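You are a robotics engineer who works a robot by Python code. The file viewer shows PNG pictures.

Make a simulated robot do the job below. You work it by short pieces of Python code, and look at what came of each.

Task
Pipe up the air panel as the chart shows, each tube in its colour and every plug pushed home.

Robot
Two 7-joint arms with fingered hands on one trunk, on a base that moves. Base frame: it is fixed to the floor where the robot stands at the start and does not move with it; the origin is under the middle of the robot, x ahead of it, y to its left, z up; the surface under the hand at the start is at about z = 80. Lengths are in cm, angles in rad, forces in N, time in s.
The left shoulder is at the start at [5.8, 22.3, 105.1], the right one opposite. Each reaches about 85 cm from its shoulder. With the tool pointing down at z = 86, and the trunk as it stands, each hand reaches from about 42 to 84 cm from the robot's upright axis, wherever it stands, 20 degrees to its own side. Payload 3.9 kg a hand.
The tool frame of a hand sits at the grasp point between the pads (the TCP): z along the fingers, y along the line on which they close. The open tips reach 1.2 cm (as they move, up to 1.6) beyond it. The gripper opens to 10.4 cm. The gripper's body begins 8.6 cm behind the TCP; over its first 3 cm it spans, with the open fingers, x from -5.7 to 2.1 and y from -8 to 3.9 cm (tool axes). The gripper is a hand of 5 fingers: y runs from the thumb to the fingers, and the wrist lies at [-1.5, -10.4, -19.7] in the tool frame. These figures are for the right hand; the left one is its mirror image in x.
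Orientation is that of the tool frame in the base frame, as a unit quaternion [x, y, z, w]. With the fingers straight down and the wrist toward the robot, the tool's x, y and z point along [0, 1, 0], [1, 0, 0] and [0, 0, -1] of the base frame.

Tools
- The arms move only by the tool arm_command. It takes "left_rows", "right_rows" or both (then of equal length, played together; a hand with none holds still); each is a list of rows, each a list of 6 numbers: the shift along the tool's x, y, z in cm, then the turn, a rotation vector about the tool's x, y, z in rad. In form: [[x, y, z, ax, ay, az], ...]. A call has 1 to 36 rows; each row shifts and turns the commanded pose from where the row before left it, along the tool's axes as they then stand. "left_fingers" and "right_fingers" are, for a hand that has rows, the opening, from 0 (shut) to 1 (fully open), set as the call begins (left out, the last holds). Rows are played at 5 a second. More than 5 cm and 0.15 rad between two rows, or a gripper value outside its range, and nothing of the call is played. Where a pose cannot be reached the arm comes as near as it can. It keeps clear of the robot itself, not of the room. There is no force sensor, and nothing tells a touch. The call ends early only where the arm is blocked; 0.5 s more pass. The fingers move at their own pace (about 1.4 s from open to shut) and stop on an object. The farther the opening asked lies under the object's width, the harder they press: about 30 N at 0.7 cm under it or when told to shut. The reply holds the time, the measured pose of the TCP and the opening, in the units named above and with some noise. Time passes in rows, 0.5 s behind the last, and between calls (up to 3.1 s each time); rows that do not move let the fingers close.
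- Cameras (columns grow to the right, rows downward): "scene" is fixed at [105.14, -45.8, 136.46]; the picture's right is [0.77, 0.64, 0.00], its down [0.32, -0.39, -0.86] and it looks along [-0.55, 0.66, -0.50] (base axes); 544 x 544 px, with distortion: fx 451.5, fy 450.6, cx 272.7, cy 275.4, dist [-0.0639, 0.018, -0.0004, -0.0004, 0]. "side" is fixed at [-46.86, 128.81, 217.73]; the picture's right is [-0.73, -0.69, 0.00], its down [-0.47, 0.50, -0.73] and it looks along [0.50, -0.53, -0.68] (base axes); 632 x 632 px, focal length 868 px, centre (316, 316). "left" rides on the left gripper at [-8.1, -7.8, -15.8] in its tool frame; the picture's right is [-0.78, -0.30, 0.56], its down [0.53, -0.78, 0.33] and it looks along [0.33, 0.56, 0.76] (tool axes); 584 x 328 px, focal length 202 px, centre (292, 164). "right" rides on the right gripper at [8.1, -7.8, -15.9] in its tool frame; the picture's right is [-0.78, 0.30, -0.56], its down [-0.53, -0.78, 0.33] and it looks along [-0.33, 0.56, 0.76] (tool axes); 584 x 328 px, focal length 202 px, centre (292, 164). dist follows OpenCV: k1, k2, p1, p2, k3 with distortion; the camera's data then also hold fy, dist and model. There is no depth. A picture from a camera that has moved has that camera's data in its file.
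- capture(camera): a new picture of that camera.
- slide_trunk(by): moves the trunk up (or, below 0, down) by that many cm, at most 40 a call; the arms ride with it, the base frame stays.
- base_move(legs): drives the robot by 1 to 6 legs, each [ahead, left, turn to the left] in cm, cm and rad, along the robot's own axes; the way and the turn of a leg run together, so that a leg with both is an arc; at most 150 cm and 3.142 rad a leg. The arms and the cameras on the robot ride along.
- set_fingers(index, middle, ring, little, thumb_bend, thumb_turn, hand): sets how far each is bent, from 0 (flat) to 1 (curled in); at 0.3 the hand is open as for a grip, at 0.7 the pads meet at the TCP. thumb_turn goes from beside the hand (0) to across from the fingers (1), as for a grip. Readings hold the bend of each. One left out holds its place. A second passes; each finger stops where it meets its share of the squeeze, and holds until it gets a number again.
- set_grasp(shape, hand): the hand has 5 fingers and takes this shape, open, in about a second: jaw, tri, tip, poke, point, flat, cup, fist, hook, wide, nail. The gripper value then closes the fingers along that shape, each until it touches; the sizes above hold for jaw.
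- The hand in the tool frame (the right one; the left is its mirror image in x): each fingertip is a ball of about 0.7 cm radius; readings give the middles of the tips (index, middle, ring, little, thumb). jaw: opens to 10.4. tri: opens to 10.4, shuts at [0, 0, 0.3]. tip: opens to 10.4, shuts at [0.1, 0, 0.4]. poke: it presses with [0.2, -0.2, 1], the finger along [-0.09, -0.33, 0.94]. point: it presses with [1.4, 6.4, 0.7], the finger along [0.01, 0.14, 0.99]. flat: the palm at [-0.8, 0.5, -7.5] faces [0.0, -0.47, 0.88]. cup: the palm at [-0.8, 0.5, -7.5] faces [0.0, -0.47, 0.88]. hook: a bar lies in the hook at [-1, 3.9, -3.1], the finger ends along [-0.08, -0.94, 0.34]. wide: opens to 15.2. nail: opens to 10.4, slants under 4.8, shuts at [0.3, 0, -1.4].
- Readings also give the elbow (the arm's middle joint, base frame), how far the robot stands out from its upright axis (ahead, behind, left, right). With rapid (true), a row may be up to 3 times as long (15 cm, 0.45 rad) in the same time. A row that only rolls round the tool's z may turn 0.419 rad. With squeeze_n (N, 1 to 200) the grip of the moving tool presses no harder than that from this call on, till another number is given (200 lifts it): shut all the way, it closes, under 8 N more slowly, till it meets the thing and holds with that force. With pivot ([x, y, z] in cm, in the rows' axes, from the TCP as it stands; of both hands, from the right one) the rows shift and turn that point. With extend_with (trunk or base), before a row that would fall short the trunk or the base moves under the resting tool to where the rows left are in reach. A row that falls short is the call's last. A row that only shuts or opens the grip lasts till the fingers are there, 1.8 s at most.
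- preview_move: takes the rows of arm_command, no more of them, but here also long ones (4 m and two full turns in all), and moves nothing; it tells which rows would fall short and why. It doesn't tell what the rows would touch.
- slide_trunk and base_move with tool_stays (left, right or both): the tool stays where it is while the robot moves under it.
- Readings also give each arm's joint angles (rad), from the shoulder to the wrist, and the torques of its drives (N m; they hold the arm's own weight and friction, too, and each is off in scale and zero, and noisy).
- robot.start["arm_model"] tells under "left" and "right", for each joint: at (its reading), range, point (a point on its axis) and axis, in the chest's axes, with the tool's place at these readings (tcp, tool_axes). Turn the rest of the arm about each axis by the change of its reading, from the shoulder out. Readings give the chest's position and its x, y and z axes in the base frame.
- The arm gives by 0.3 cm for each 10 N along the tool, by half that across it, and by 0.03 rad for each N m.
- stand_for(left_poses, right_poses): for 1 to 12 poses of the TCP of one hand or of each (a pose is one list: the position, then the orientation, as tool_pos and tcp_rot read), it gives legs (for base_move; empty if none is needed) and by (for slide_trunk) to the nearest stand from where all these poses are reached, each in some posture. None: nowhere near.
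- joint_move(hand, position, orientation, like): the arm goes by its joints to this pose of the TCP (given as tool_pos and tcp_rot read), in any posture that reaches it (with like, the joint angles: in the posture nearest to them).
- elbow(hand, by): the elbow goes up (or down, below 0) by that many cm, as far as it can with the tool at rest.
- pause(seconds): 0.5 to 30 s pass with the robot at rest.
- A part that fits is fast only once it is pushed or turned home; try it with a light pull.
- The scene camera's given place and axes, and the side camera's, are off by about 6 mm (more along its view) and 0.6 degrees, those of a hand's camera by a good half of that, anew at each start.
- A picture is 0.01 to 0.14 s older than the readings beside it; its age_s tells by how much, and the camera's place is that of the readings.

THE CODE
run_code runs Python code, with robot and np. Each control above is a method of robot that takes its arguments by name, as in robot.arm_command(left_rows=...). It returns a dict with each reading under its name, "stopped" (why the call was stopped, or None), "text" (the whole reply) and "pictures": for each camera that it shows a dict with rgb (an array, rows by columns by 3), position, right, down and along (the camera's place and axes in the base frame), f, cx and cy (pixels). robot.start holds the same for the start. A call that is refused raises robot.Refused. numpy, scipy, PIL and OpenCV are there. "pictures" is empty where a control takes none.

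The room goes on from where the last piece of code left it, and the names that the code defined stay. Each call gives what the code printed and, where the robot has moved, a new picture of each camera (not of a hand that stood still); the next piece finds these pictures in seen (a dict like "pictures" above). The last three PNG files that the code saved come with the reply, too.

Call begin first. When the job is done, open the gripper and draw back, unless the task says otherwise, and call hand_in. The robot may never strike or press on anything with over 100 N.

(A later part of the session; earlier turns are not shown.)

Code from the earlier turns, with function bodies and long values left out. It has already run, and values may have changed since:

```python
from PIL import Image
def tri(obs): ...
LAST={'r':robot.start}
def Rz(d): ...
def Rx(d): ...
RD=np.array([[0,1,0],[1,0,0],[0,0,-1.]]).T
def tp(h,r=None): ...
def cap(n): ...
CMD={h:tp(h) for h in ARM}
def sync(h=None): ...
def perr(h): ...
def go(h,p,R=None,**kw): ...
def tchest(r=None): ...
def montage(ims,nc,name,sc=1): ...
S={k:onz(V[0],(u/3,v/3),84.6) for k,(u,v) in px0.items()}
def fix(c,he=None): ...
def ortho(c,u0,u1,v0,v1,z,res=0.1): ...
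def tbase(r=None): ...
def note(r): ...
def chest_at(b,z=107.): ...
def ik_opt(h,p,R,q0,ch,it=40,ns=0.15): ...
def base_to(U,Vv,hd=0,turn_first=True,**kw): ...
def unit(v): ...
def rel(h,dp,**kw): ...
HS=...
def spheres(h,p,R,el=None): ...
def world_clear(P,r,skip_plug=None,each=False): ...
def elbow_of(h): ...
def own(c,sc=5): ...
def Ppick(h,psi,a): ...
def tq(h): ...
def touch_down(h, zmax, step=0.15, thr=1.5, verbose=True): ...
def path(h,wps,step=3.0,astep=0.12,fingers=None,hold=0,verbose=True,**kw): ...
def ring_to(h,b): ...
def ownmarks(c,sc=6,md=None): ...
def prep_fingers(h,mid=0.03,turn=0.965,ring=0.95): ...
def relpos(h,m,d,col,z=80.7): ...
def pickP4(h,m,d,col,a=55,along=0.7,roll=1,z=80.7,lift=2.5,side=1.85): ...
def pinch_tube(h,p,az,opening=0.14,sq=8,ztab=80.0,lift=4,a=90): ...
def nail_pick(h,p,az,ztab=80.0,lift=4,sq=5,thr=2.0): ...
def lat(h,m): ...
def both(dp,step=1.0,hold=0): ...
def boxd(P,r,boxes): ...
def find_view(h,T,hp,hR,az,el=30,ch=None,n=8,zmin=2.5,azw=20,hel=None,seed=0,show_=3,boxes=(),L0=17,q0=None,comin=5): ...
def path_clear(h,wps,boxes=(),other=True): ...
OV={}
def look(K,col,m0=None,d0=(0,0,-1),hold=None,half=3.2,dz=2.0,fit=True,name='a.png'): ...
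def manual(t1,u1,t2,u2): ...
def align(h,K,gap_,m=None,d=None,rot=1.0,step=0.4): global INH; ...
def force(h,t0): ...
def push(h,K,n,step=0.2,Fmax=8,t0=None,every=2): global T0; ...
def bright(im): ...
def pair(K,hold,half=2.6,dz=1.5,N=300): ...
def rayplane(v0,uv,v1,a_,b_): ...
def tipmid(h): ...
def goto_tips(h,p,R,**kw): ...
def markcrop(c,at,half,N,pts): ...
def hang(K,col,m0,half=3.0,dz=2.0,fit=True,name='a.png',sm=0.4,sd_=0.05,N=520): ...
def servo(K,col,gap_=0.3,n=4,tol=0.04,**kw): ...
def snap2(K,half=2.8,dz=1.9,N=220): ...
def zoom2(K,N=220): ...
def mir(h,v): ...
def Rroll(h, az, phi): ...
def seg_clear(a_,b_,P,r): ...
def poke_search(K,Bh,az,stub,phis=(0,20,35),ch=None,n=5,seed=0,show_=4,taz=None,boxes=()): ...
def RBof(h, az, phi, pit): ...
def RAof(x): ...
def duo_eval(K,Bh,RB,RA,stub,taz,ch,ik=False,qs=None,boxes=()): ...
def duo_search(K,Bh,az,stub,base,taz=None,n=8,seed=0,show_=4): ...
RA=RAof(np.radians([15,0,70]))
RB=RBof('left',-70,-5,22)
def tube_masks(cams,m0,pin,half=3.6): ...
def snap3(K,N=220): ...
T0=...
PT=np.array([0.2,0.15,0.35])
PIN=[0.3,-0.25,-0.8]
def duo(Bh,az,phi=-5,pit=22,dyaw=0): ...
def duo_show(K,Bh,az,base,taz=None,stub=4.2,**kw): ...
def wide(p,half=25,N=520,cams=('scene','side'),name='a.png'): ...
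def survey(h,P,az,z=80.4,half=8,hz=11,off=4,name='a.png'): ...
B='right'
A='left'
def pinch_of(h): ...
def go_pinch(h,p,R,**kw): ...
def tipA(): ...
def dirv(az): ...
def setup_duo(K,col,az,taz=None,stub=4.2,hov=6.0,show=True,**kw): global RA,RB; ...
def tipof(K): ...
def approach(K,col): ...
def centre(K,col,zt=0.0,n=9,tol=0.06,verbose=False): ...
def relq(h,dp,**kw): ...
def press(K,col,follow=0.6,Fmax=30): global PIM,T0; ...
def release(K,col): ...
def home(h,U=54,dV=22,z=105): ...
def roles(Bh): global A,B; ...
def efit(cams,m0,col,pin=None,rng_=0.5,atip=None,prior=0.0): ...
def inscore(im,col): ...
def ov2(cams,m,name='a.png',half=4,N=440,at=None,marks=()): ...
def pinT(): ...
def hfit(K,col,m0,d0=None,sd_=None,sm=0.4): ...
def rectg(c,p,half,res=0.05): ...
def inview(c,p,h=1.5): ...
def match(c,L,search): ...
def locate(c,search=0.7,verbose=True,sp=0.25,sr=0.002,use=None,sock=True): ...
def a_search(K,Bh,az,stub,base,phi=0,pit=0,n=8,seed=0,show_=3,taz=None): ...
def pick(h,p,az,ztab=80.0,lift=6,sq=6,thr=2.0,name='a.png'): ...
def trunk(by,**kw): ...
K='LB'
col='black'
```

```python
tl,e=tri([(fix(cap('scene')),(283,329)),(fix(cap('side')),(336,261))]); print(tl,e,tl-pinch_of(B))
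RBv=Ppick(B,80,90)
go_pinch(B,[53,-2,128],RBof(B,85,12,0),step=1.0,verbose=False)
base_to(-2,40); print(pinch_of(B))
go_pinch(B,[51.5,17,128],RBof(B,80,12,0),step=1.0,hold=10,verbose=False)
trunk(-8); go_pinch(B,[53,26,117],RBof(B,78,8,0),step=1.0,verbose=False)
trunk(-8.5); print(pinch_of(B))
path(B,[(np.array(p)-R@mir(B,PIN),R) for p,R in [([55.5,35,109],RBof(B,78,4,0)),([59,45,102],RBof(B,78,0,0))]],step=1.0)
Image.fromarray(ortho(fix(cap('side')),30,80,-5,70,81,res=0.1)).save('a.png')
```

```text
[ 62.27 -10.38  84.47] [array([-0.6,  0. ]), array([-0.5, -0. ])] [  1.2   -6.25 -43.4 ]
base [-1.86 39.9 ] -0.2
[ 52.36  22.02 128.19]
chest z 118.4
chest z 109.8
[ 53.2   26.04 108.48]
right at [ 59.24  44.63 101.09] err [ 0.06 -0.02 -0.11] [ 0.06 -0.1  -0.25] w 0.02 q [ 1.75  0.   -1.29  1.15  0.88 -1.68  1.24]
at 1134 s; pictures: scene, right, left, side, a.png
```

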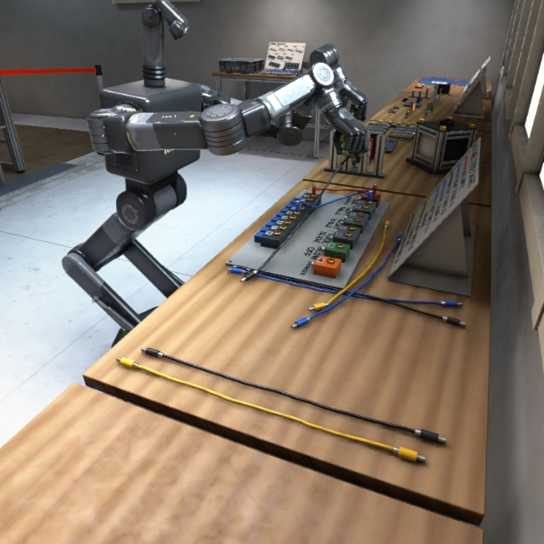

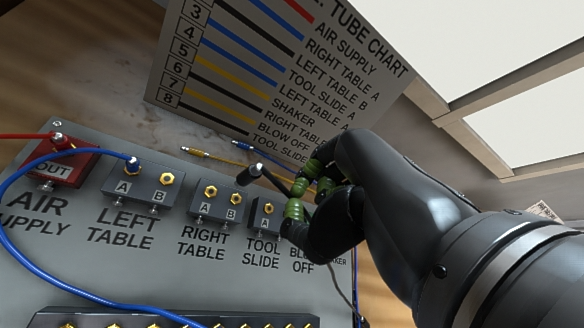

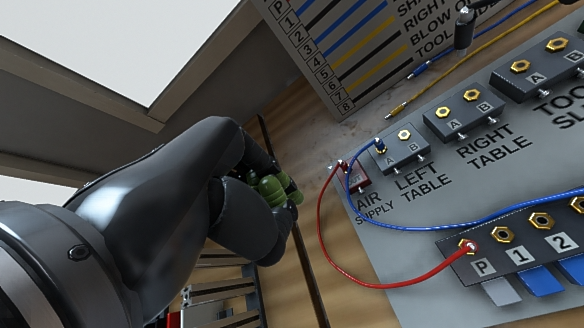

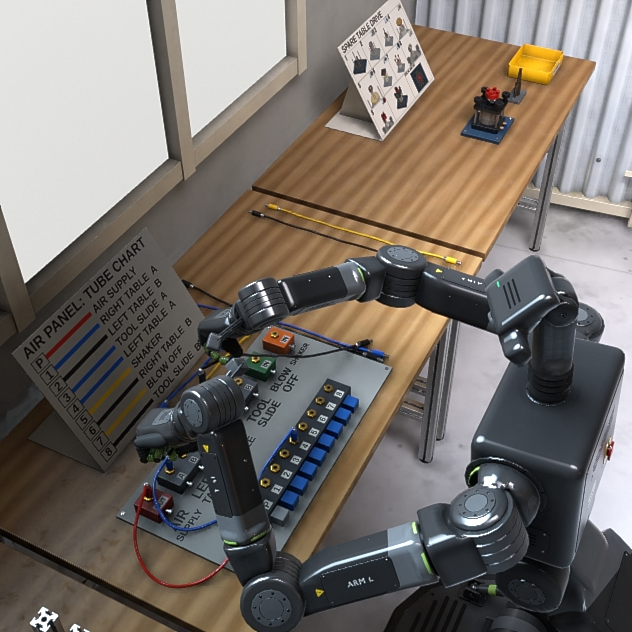

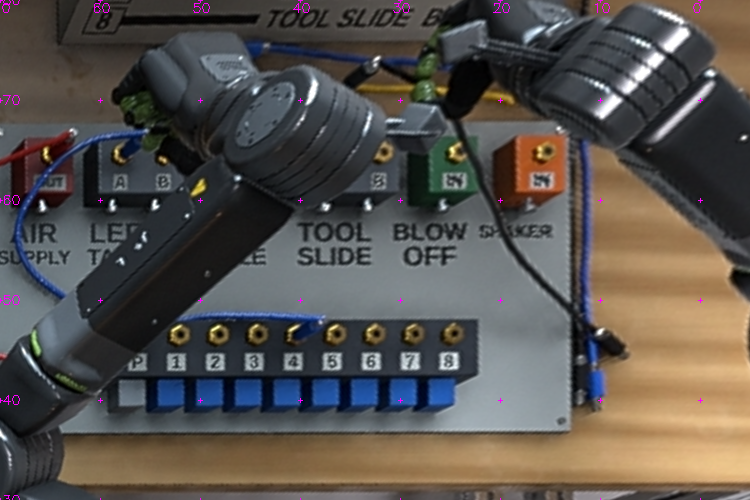

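```python
def duo(Bh,az,phi=0,pit=4,dyaw=0):
    s=1 if Bh=='left' else -1; t=np.clip((22-pit)/18,0,1.3)
    return RBof(Bh,az,phi,pit), Rz(az+70*s+dyaw)@RAof(np.radians([(15+1.5*t)*s,5*t,(70+14*t)*s]))
for az in (80,88): duo_show('LB','right',az,[-1,58,0],stub=4.6)
base_to(-1,58,tool_stays='right')
def setup_duo(K,col,az,taz=None,stub=4.5,hov=5.0,show=True,**kw):
    global RA,RB
    RB,RA=duo(B,az,**kw); taz=az if taz is None else taz; rise=stub*np.sin(np.radians(kw.get('pit',4)))+0.3
    pin=S[K]+[0,0,4.6+hov-rise]-stub*dirv(taz)
    if not go_pinch(B,pin,RB,step=1.0,astep=0.06,verbose=False): return False
    pA=S[K]+[0,0,4.7]-RA@mir(A,PT); away=dirv(az); w1=pA+away*9+[0,0,11]; w2=pA+away*4+[0,0,6]
    if not path_clear(A,[(w1,RA),(w2,RA)]): print('A path not clear'); return False
    if not path(A,[(w1,RA),(w2,RA)],step=2.5,hold=3,verbose=False): return False
    p,R=tp(B); m0=p+R@mir(B,PIN)+stub*dirv(taz)+[0,0,-2.0+rise]
    m,d=hfit(K,col,m0,sm=1.2); print('fit-prior',m-m0,'tip',tipof(K),'score',round(OV['score'],2),'hinge-pinch',m+[0,0,2]-pinT(),'n',[c['n'] for c in OV['cams']])
    if show: ov2(OV['cams'],m,half=5,N=360)
    return True
setup_duo('LB','black',85,taz=80,stub=4.6)
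```

```text
LB 80 [-1, 58, 0] {'mA': 0.6, 'mB': 0.8, 'ez': 99.2, 'tilt': 15.6, 'co': 2.3, 'cw': 0.4, 'vb': 1.8, 'va': 5.2, 'daz': 24.0, 'elA': 36.2, 'elB': 66.1, 'J': 14.9} [ 1.34  0.33 -1.15  0.93  2.26 -0.89 -1.13] [ 1.72  0.39 -1.67  1.42  1.   -1.23  1.36]
LB 88 [-1, 58, 0] {'mA': 0.6, 'mB': 0.8, 'ez': 99.7, 'tilt': 15.6, 'co': 2.3, 'cw': -0.7, 'vb': 1.8, 'va': 5.2, 'daz': 24.0, 'elA': 36.2, 'elB': 66.1, 'J': 19.5} [ 1.36  0.43 -1.26  1.12  2.24 -0.64 -0.97] [ 1.7   0.41 -1.63  1.4   1.03 -1.15  1.18]
base [-1.09 58.13] -0.1
  to [ 63.72  64.95 100.52] joint margin/world/other/boxes [0.48 0.18 7.84 9.  ] q [ 1.43  0.52 -0.99  1.08  2.12 -1.   -0.87]
  to [63.29 59.97 95.52] joint margin/world/other/boxes [ 0.69 -1.55  5.95  9.  ] q [ 1.39  0.47 -1.11  1.11  2.17 -0.84 -0.92]
A path not clear
at 1143 s; pictures: scene, right, left, side
```

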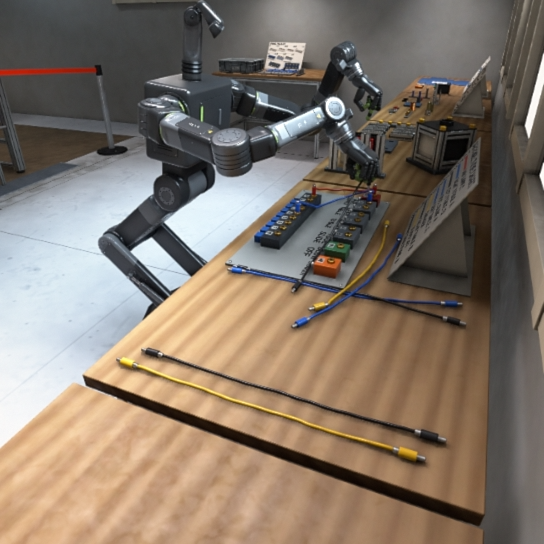

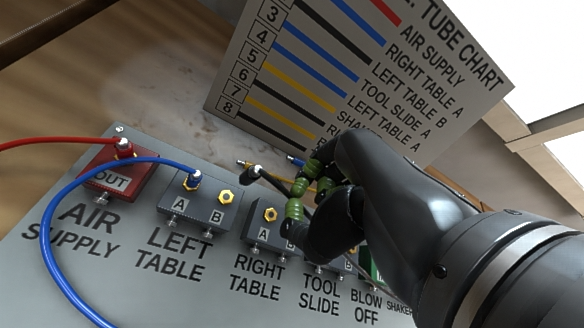

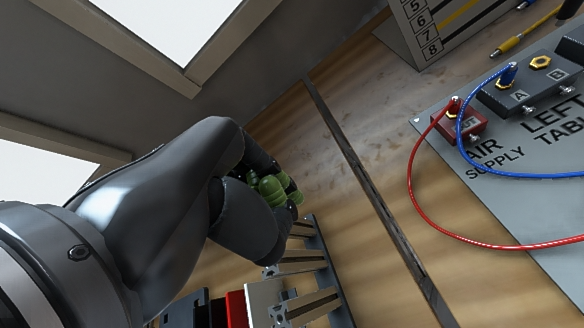

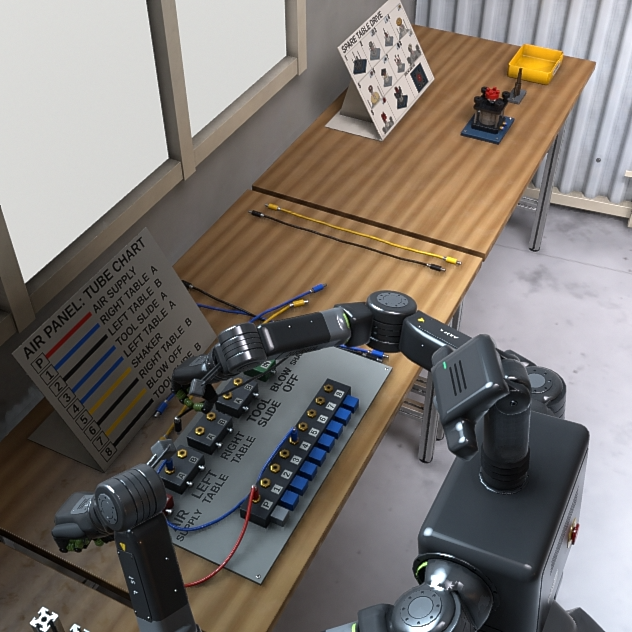

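```python
def why(h,p,R,ch=None):
    q,mg,el=ik_opt(h,p,R,LAST['r'][h+'_joint angles'],ch or tchest()); P,r=spheres(h,p,R,el); D=world_clear(P,r,each=True); i=D.argmin(); print('sphere',i,P[i],r[i],'clear',round(D[i],1),'elbow',el,'margin',round(float(mg),2),q)
pA=S[K]+[0,0,4.7]-RA@mir(A,PT); why(A,pA,RA); why(A,pA+dirv(85)*4+[0,0,6],RA); why(A,pA+dirv(85)*9+[0,0,11],RA); print(elbow_of(A),CMD[A][0])
for b in ([-1,50,0],[-1,45,0],[-4,50,0]):
    print(b); why(A,pA,RA,chest_at(b,109.4)); why(B,*CMD[B],chest_at(b,109.4))
cl=fix(cap('left')); Image.fromarray(bright(cl['rgb'])).save('a.png')
```

```text
sphere 26 [37.93 88.16 99.51] 5.0 clear -0.6 elbow [32.75 91.33 99.52] margin 0.62 [ 1.34  0.4  -1.22  1.07  2.25 -0.72 -1.03]
sphere 26 [ 37.74  90.78 102.31] 5.0 clear -1.5 elbow [ 32.42  93.6  101.52] margin 0.69 [ 1.39  0.47 -1.11  1.11  2.17 -0.84 -0.92]
sphere 26 [ 37.51  93.02 104.49] 5.0 clear 0.1 elbow [ 32.03  95.15 103.  ] margin 0.74 [ 1.43  0.52 -0.98  1.08  2.12 -1.   -0.87]
[28.8  98.37 99.29] [ 54.06  87.36 104.35]
[-1, 50, 0]
sphere 6 [61.83 59.07 89.67] 1.1 clear 0.5 elbow [30.61 87.09 99.04] margin 0.57 [ 1.31  0.53 -1.13  1.06  2.29 -0.87 -1.12]
sphere 1 [60.78 50.96 92.51] 0.9 clear 6.9 elbow [ 35.52  23.19 112.51] margin 0.59 [ 1.8   0.19 -1.64  1.27  1.1  -1.27  1.28]
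[-1, 45, 0]
sphere 6 [61.83 59.07 89.67] 1.1 clear 0.5 elbow [29.49 83.88 98.9 ] margin 0.56 [ 1.28  0.59 -1.07  1.02  2.3  -0.97 -1.17]
sphere 1 [60.78 50.96 92.51] 0.9 clear 6.9 elbow [ 35.82  23.   112.27] margin 0.45 [ 1.79  0.04 -1.63  1.14  1.1  -1.28  1.29]
[-4, 50, 0]
sphere 6 [61.83 59.07 89.67] 1.1 clear 0.5 elbow [29.36 83.42 99.18] margin 0.62 [ 1.33  0.4  -1.04  0.82  2.24 -0.99 -1.18]
sphere 1 [60.78 50.96 92.51] 0.9 clear 6.9 elbow [ 32.8   25.12 111.65] margin 0.53 [ 1.77  0.13 -1.61  1.1   1.1  -1.23  1.17]
at 1146 s; pictures: a.png
```

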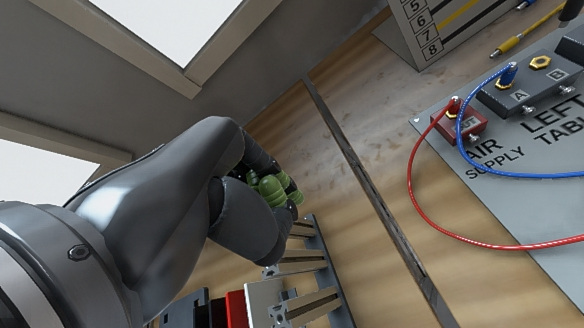

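```python
HSN=HS.copy(); HSN[0]=[0.3,0.7,-1.35,0.7]; HSN[1]=[0.25,-1.0,-1.45,0.75]; HSN[2]=[0.4,2.4,-1.5,0.8]; HSN[3]=[0.5,3.7,-3.3,1.0]; HSN[6]=[0.3,-3.2,-2.5,1.0]; HSN[7]=[0.2,-3.8,-4.8,1.4]
HSP=HS.copy(); HSP[0]=[0.2,0.15,0.35,0.7]; HSP[1]=[1.0,-0.1,-3.9,0.8]; HSP[2]=[0.3,1.0,-1.3,0.8]; HSP[6]=[1.2,-2.6,-4.2,1.0]; HSP[7]=[0.6,-3.4,-5.8,1.4]
def spheres(h,p,R,el=None):
    H={'nail':HSN,'poke':HSP}.get(LAST['r'][h+'_shape'],HS)
    P=H[:,:3]*([-1,1,1] if h=='left' else [1,1,1]); P=p+P@R.T; r=H[:,3]
    if el is not None:
        w=P[20]; P=np.vstack([P,[w+(el-w)*t for t in (.2,.4,.6,.8,1)]]); r=np.r_[r,[4.5,4.5,4.5,5,6.5]]
    return P,r
go(A,[54,80,106],None,verbose=False)
base_to(-1,48,tool_stays='right')
setup_duo('LB','black',83,taz=80,stub=4.6); print(elbow_of(A))
```

```text
base [-0.82 47.53] -0.4
  to [ 64.05  64.91 100.52] joint margin/world/other/boxes [0.59 2.88 5.43 9.  ] q [ 1.42  0.58 -0.84  0.88  2.15 -1.28 -1.04]
  to [63.44 59.95 95.52] joint margin/world/other/boxes [0.65 2.64 5.95 9.  ] q [ 1.34  0.57 -0.95  1.    2.21 -1.1  -1.07]
fit-prior [ 0.04 -0.18  0.43] tip [ 0.14 -0.21  5.39] score 0.65 hinge-pinch [0.77 4.36 0.96] n [26, 34]
[30.99 81.17 95.33]
at 1156 s; pictures: scene, left, side, a.png
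```

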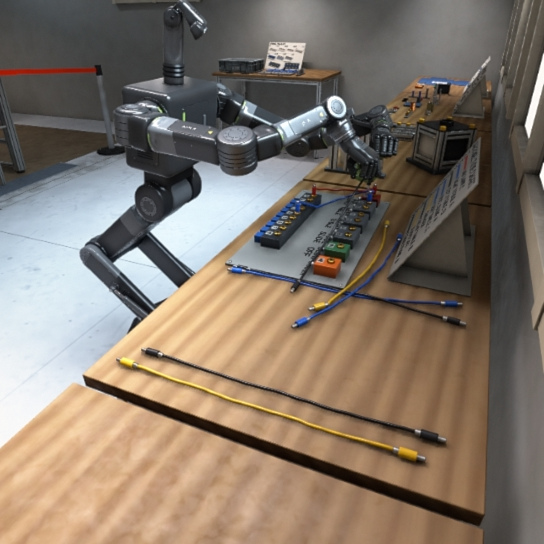

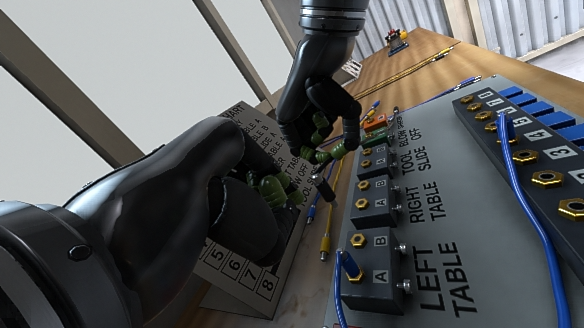

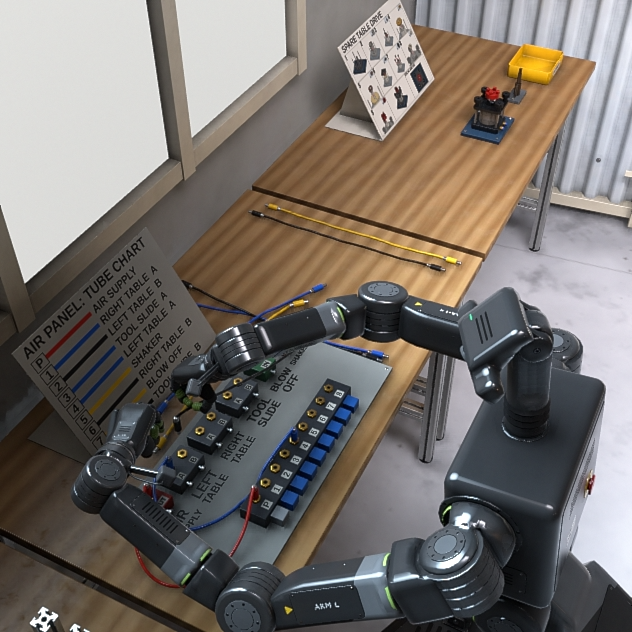

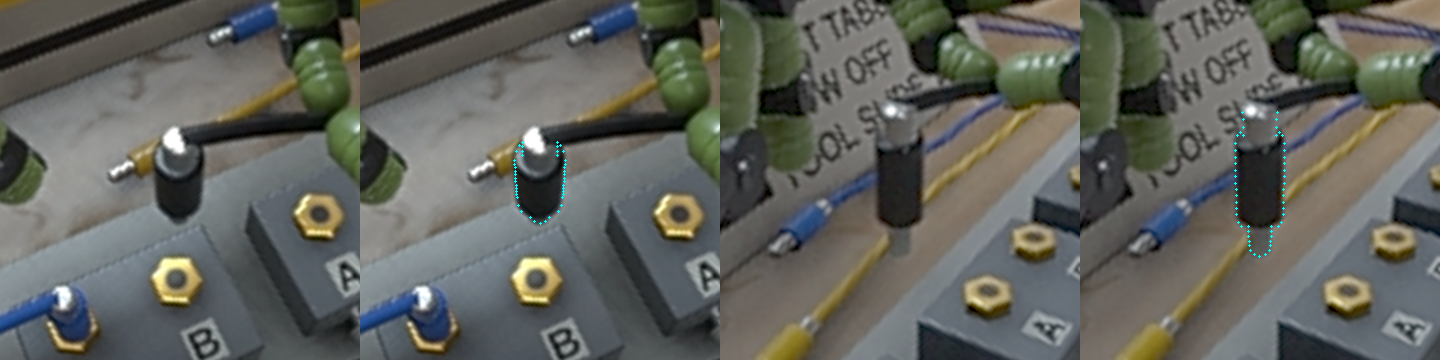

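```python
def press(K,col,follow=0.6,Fmax=30):
    global T0,PIM
    PIM=[snap3(K)]; relq(A,S[K]+[0,0,5.7]-tipA()); hfit(K,col,OV['m']); T0=tq(A); ok=False; fol=False; log=[]; zprev=0; Fp=0; ap=9
    ea=(tipA()-S[K])[:2]; print('start tip',tipof(K),'A',tipA()-S[K])
    if np.hypot(*tipof(K)[:2])>0.2: print('tip moved off'); relq(A,[0,0,1.3]); hfit(K,col,OV['m']); return False
    for i in range(18):
        dxy=-0.5*ea if i<2 else np.zeros(2)
        if not relq(A,np.r_[dxy,-0.25]): break
        F=force(A,T0); m0=OV['m']+[0,0,-0.12]
        if i>2: m0[:2]=0.5*(m0[:2]+S[K][:2])
        hfit(K,col,m0); t=tipof(K); ta=tipA()-S[K]; ea=ta[:2]; log.append((round(float(F),1),round(float(t[2]),2),round(float(ta[2]),2)))
        if i in (1,3,6): PIM.append(snap3(K))
        if (np.hypot(*t[:2])>0.36 and t[2]>-0.5) or (F>7 and ta[2]>5.15) or np.hypot(*ea)>0.6: print('abort',t,ta); break
        if ta[2]<5.0 and not fol and follow: fol=True; relq(B,[0,0,-follow])
        if Fp>8 and ta[2]<4.45 and ta[2]<ap-0.2 and (F<Fp-0.3 or (t[2]<-1.2 and t[2]<zprev-0.17)): ok=True; break
        if F>Fmax: break
        zprev=t[2]; Fp=F; ap=ta[2]
    print('F,tip z,A z:',log); PIM.append(snap3(K))
    relq(A,S[K]+[0,0,7.2]-tipA()); hfit(K,col,OV['m'],sm=0.6); print('snap seen',ok,'free tip',tipof(K)); PIM.append(snap3(K)); montage(PIM,len(PIM),'a.png')
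    return ok and tipof(K)[2]<-1.1
def elbow_up(h,z=100):
    e=elbow_of(h)[2]
    if e<z-1: note(robot.elbow(hand=h,by=float(z-e))); print('elbow',elbow_of(h),perr(h)[0])
def insert(K,col,follow=0.6):
    elbow_up(A,101); hfit(K,col,OV['m'])
    if not approach(K,col): return False
    if not centre(K,col) and not centre(K,col,n=5): ov2(OV['cams'],OV['m'],N=360,marks=[S[K]]); return False
    return press(K,col,follow)
ok=insert(K,col); print(ok)
```

```text
elbow [ 30.33  86.61 101.13] [ 0.06 -0.1   0.13]
hover tip [0.1  0.02 0.7 ] A [-0.1  -0.06  7.21]
centred [-0.02 -0.04 -0.04] after 2
start tip [-0.04  0.   -0.02] A [-0.    0.06  5.72]
F,tip z,A z: [(0.1, -0.3, 5.39), (1.3, -0.36, 5.13), (2.6, -0.42, 5.1), (4.0, -0.6, 4.93), (4.1, -0.7, 4.9), (5.4, -0.8, 4.64), (8.2, -0.92, 4.42), (9.5, -0.96, 4.24), (10.5, -1.02, 4.3), (13.0, -1.06, 4.06), (15.6, -1.02, 4.16), (18.1, -1.06, 4.08), (17.1, -1.34, 3.72)]
snap seen True free tip [ 0.07 -0.03 -1.36]
True
at 1178 s; pictures: scene, right, left, side, a.png
```

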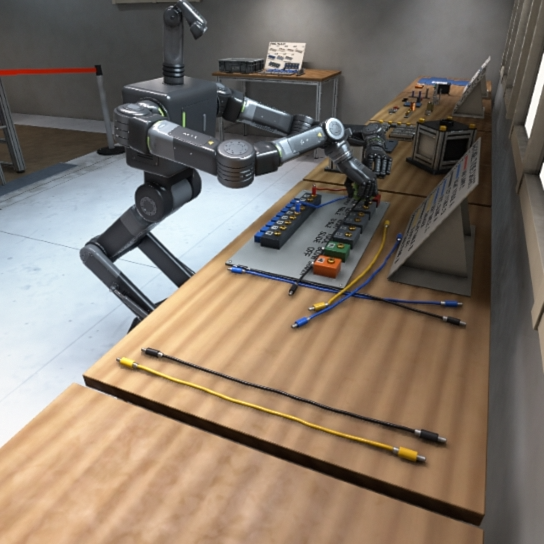

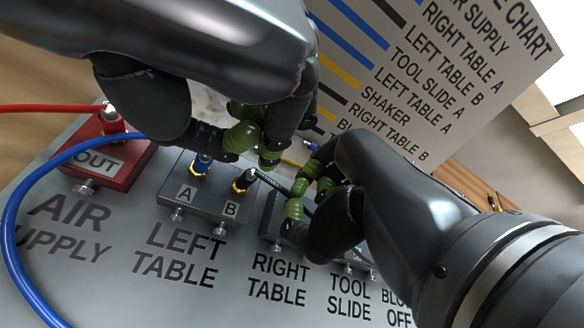

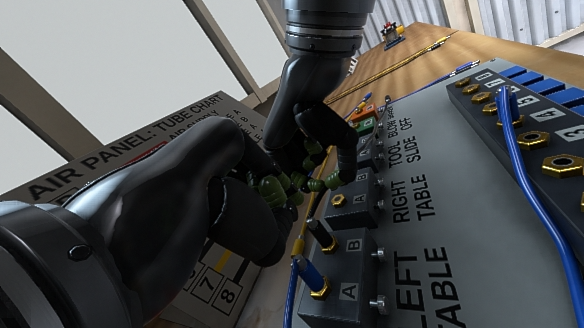

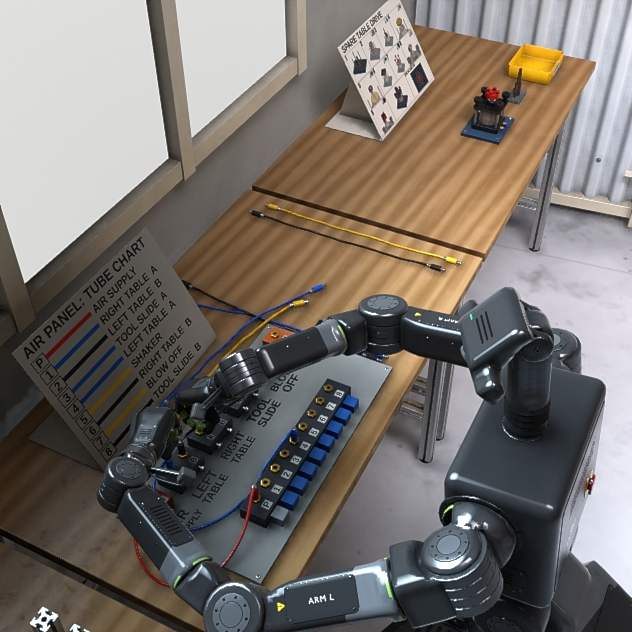

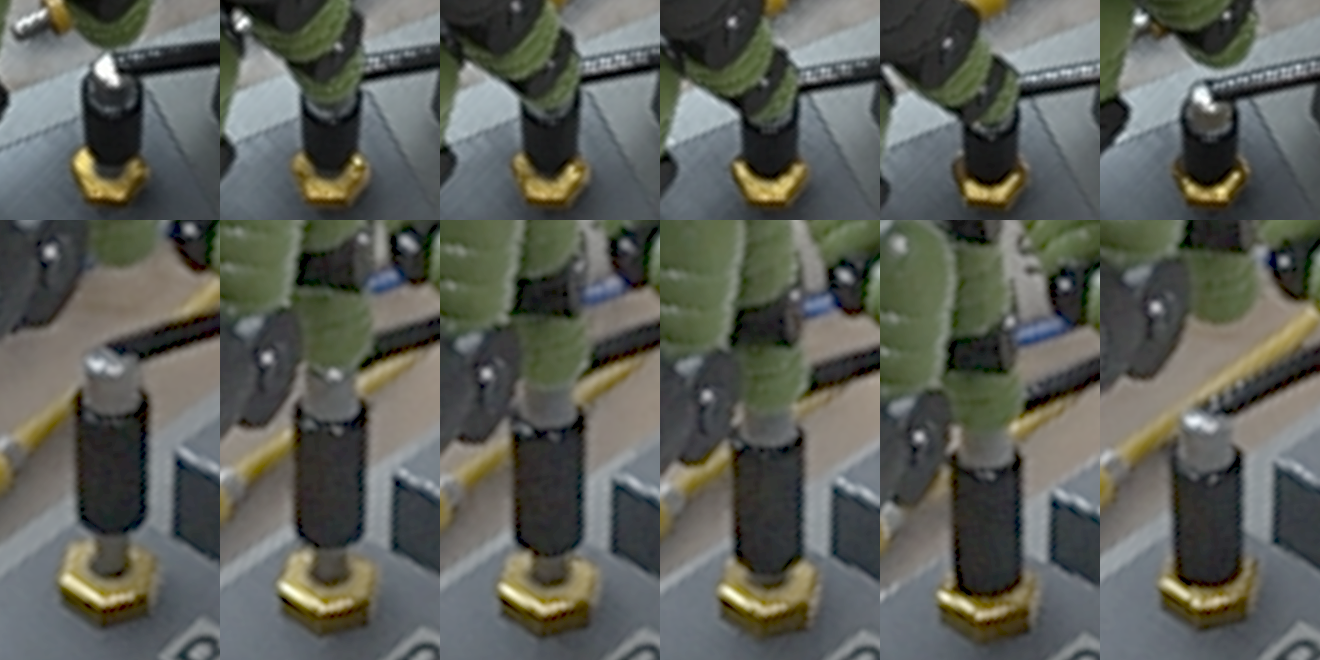

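```python
release(K,col); home('left',U=54); home('right',U=54); roles('left')
base_to(-8,0)
c=survey('left',[56,15],-100,z=81,half=10)
```

```text
tug: tip [ 0.07 -0.17 -1.48] before -1.36
base [-8.42  0.32] -0.2
left locate n 10 rms 0.05 true-read at tcp [-0.11  0.03  0.03]
at 1205 s; pictures: scene, right, left, side, a.png
```

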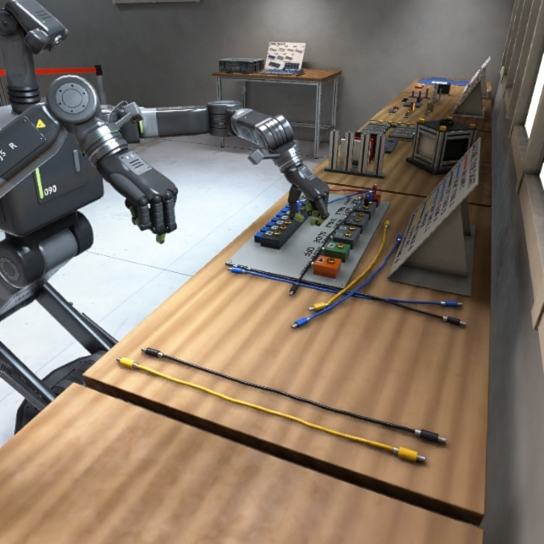

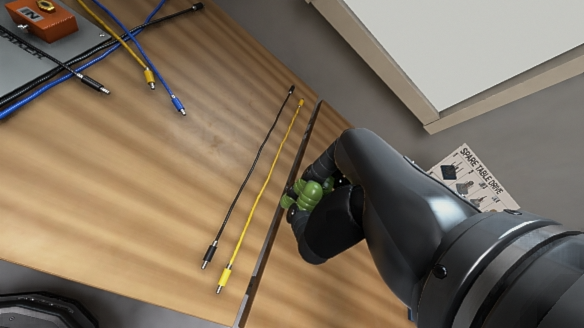

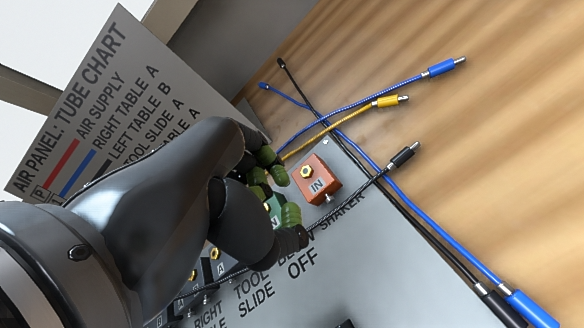

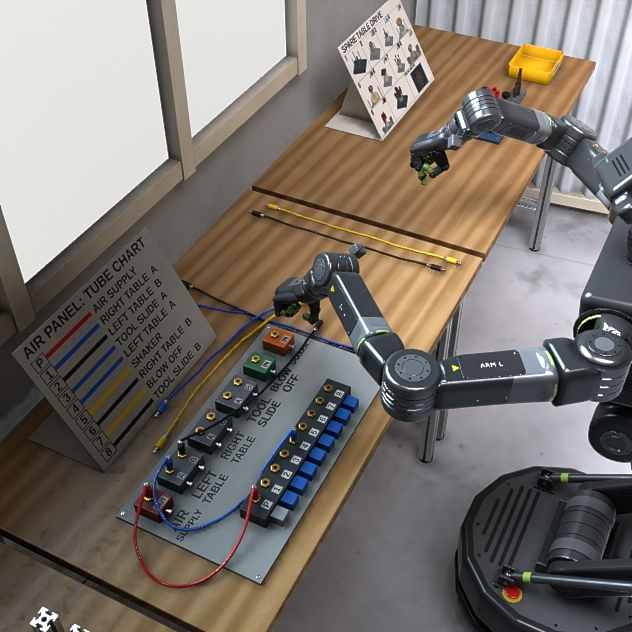

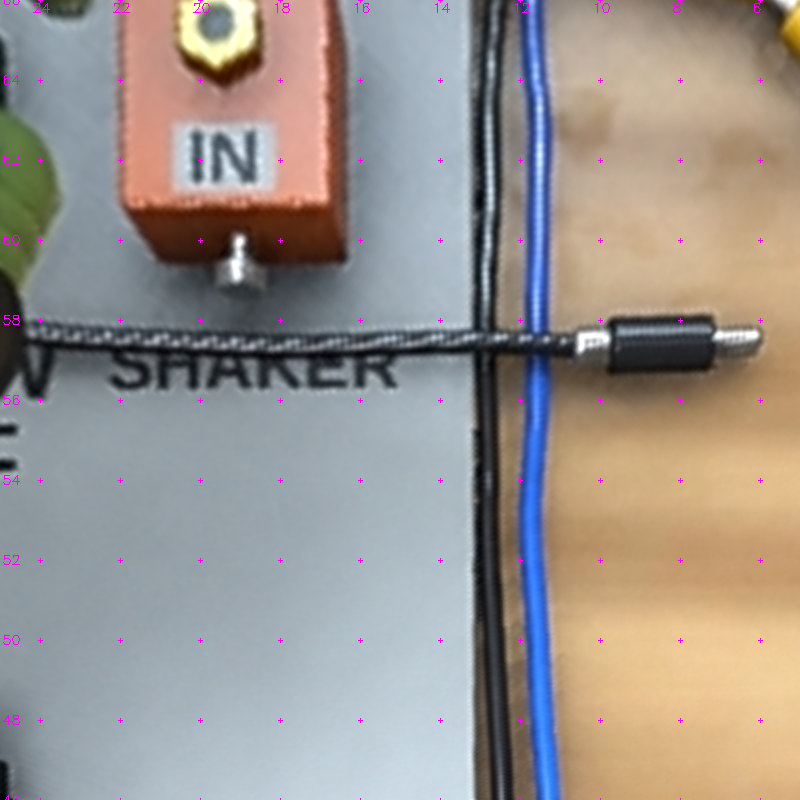

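```python
def sweep(h,pts,zs,yaw=0,tilt=-19,touch=True,up_=0.08):
    R=Rz(yaw)@RD@Rx(tilt); off=R@mir(h,PT); P0=np.r_[pts[0],zs+0.7]
    wps=[(P0+[0,0,8]-off,R),(P0+[0,0,1.5]-off,R)]+[(np.r_[q,zs+2.2]-off,R) for q in pts[1:]]
    if not path_clear(h,wps): print('not clear'); return False
    if not path(h,wps[:2],verbose=False): return False
    c=locate(cap(h),verbose=False); p,Rt=c['tool_true']; e=P0+[0,0,0.6]-(p+Rt@mir(h,PT)); rel(h,e,verbose=False)
    if touch:
        ok=touch_down(h,1.2,step=0.12,thr=1.5,verbose=False); print('touch',ok,tp(h)[0]+off-P0); rel(h,[0,0,0.12+up_],verbose=False)
    else: rel(h,[0,0,-0.6],verbose=False)
    p0=CMD[h][0].copy(); path(h,[(p0+np.r_[np.array(q)-pts[0],0],R) for q in pts[1:]],step=0.8,verbose=False)
    back=unit(np.r_[np.array(pts[-2])-pts[-1],0]); path(h,[(CMD[h][0]+back*0.5+[0,0,0.5],R),(CMD[h][0]+back*0.5+[0,0,10],R)],step=1.5,verbose=False); return True
home('left',U=54,dV=28,z=105); base_to(-8,26)
if sweep('right',[[59.1,14.1],[52.5,14.1]],80.9):
    home('right',U=54); base_to(-8,2)
    c=survey('left',[52,15],-100,z=81.2,half=10)
```

```text
base [-7.8  26.04] -0.2
  to [58.84 13.9  89.88] joint margin/world/other/boxes [ 0.64  4.56 24.28  9.  ] q [ 1.62  0.56 -1.61  1.58  0.58 -1.07  1.3 ]
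  to [58.84 13.9  83.38] joint margin/world/other/boxes [ 0.86  1.02 27.5   9.  ] q [ 1.54  0.54 -1.7   1.53  0.46 -0.99  1.42]
  to [52.24 13.9  83.38] joint margin/world/other/boxes [ 0.7   1.9  28.97  9.  ] q [ 1.54  0.64 -1.73  1.82  0.38 -1.14  1.54]
touch True [ 0.18  0.   -0.16]
base [-8.18  2.01] -0.2
left locate n 11 rms 0.04 true-read at tcp [-0.02  0.14 -0.04]
at 1227 s; pictures: scene, right, left, side, a.png
```

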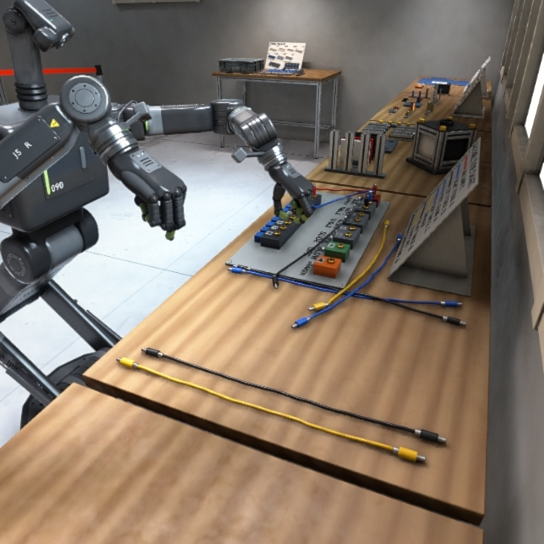

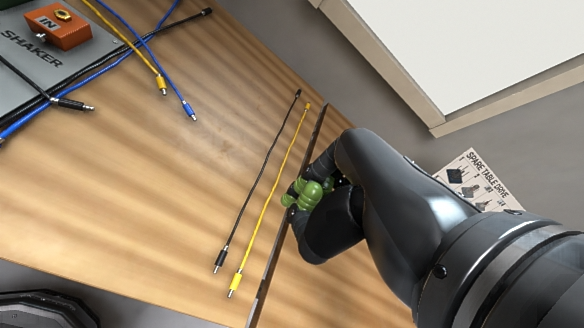

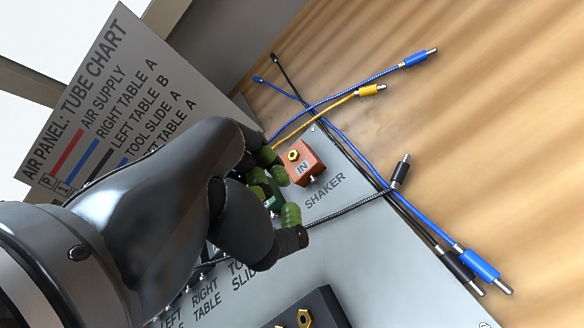

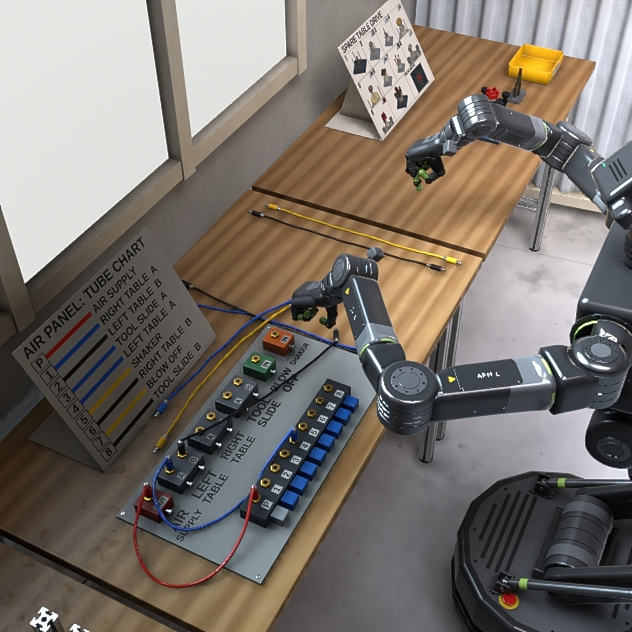

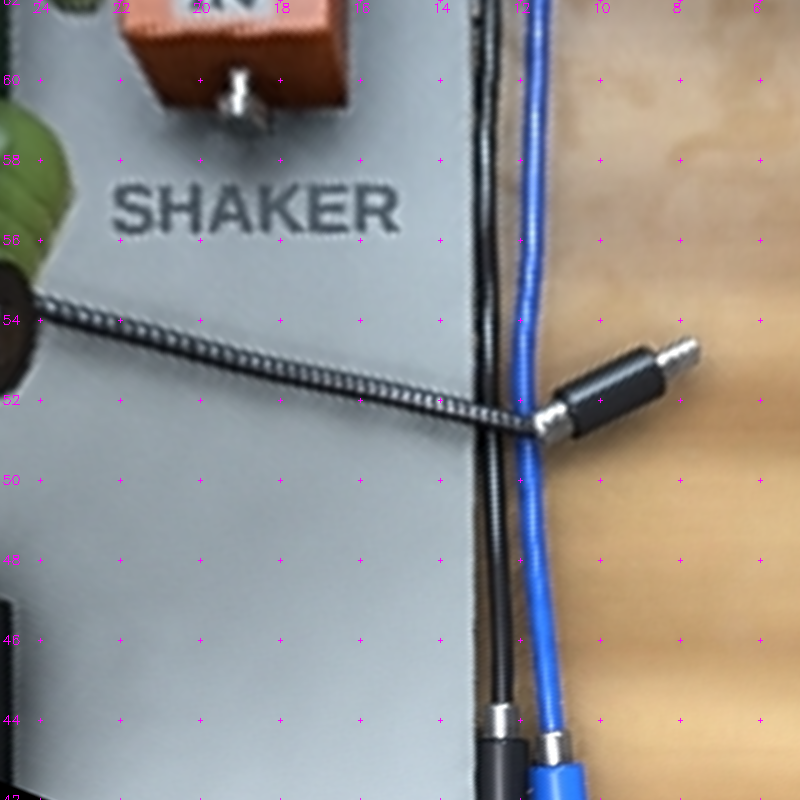

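```python
K='2'
duo_show('2','left',-105,[-16,48,0],stub=4.6)
if pick(B,[52.4,16.0],-102,ztab=80.9,name='b.png'):
    go_pinch(B,[49,22,103],Ppick(B,-100,90),step=1.2,verbose=False)
    base_to(-12,18); go_pinch(B,[47,44,107],Ppick(B,-95,90),step=1.2,verbose=False)
    base_to(-15,28); print(pinch_of(B))
    go_pinch(B,[47,56,101],Ppick(B,-100,90),step=1.0,verbose=False)
    base_to(-16,48,tool_stays='left')
    setup_duo(K,col,-105,stub=4.6)
```

```text
2 -105 [-16, 48, 0] {'mA': 0.9, 'mB': 0.9, 'ez': 104.9, 'tilt': 15.6, 'co': 2.3, 'cw': 2.1, 'vb': 1.2, 'va': 5.4, 'daz': 26.9, 'elA': 36.3, 'elB': 66.1, 'J': 7.9} [ 1.56  0.57 -1.67  1.55  0.93 -0.16  0.68] [ 1.67  0.5  -1.59  1.44  1.15 -1.01  0.83]
touch True [ 0.03  0.03 -0.04]
base [-11.76  18.52] -0.5
base [-14.99  28.24] -0.2
[ 43.85  53.73 106.98]
base [-16.08  47.55] -0.1
  to [ 42.79  41.46 100.52] joint margin/world/other/boxes [ 0.63 11.54  7.61  9.  ] q [ 1.61  0.82 -1.42  1.74  1.53 -0.42  0.12]
  to [44.09 46.29 95.52] joint margin/world/other/boxes [0.8  7.16 5.95 9.  ] q [ 1.6   0.69 -1.55  1.67  1.26 -0.29  0.37]
fit-prior [ 0.14 -0.06 -0.2 ] tip [ 0.05 -0.11  4.8 ] score 0.58 hinge-pinch [-0.97 -4.51  0.34] n [20, 22]
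at 1262 s; pictures: scene, right, left, side, b.png, a.png
```

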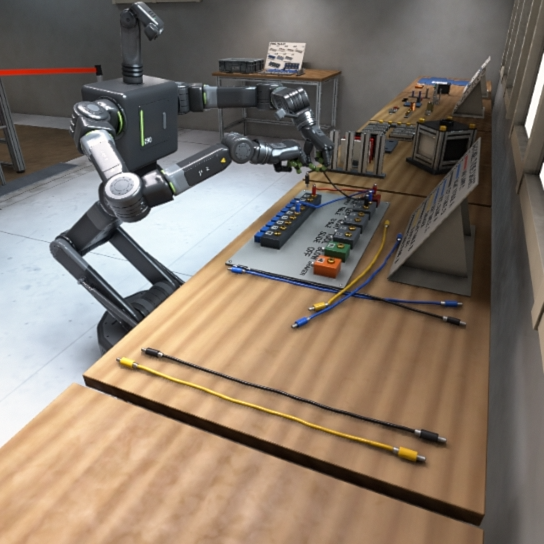

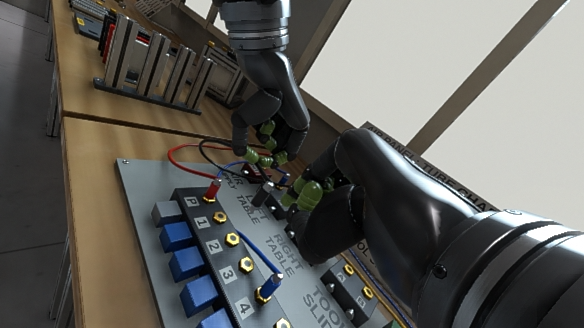

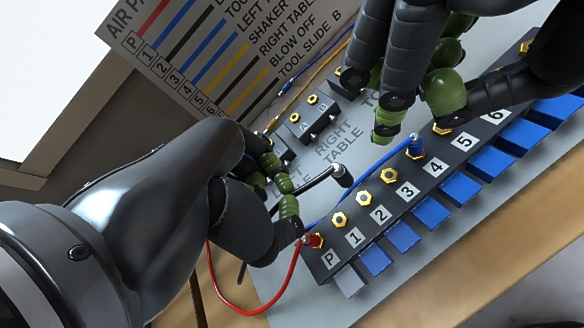

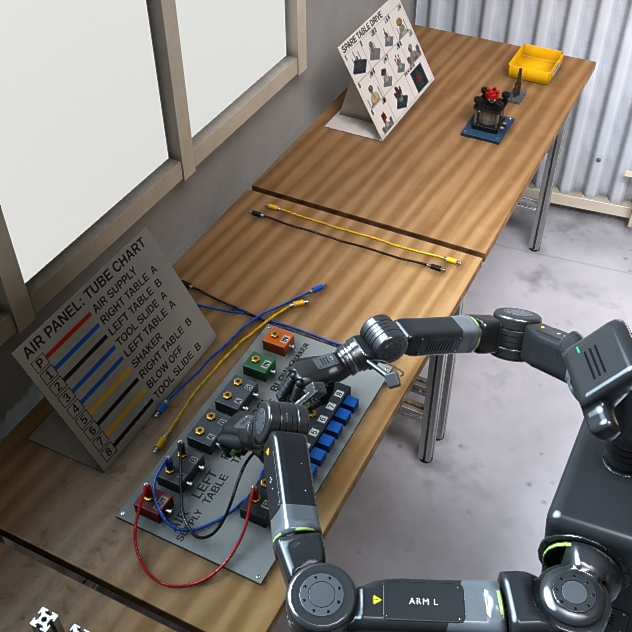

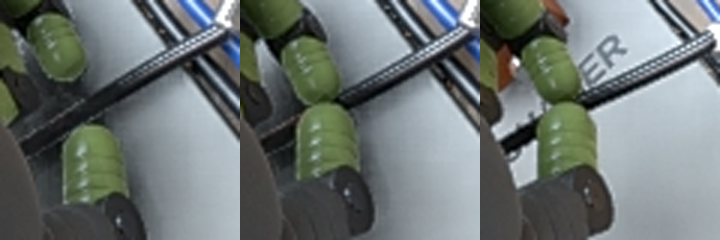

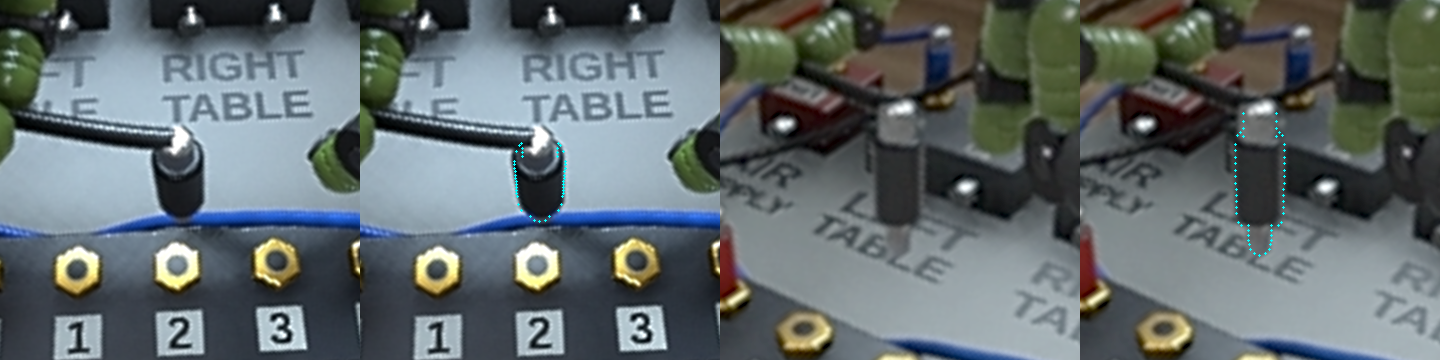

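```python
ok=insert(K,col,follow=0.4); print(ok)
```

```text
elbow [ 13.87   6.58 100.97] [-0.16  0.12  0.2 ]
hover tip [0.04 0.08 0.7 ] A [0.19 0.08 6.78]
centred [ 0.02 -0.03  0.04] after 4
start tip [-0.02 -0.03 -0.1 ] A [-0.12 -0.05  5.73]
F,tip z,A z: [(0.4, -0.24, 5.45), (1.9, -0.38, 5.32), (2.9, -0.38, 4.99), (4.5, -0.5, 4.83), (4.9, -0.7, 4.63), (5.6, -0.8, 4.57), (8.2, -0.84, 4.48), (9.6, -0.9, 4.36), (9.3, -1.26, 4.15)]
snap seen True free tip [-0.04 -0.   -1.16]
True
at 1282 s; pictures: scene, right, left, side, a.png
```

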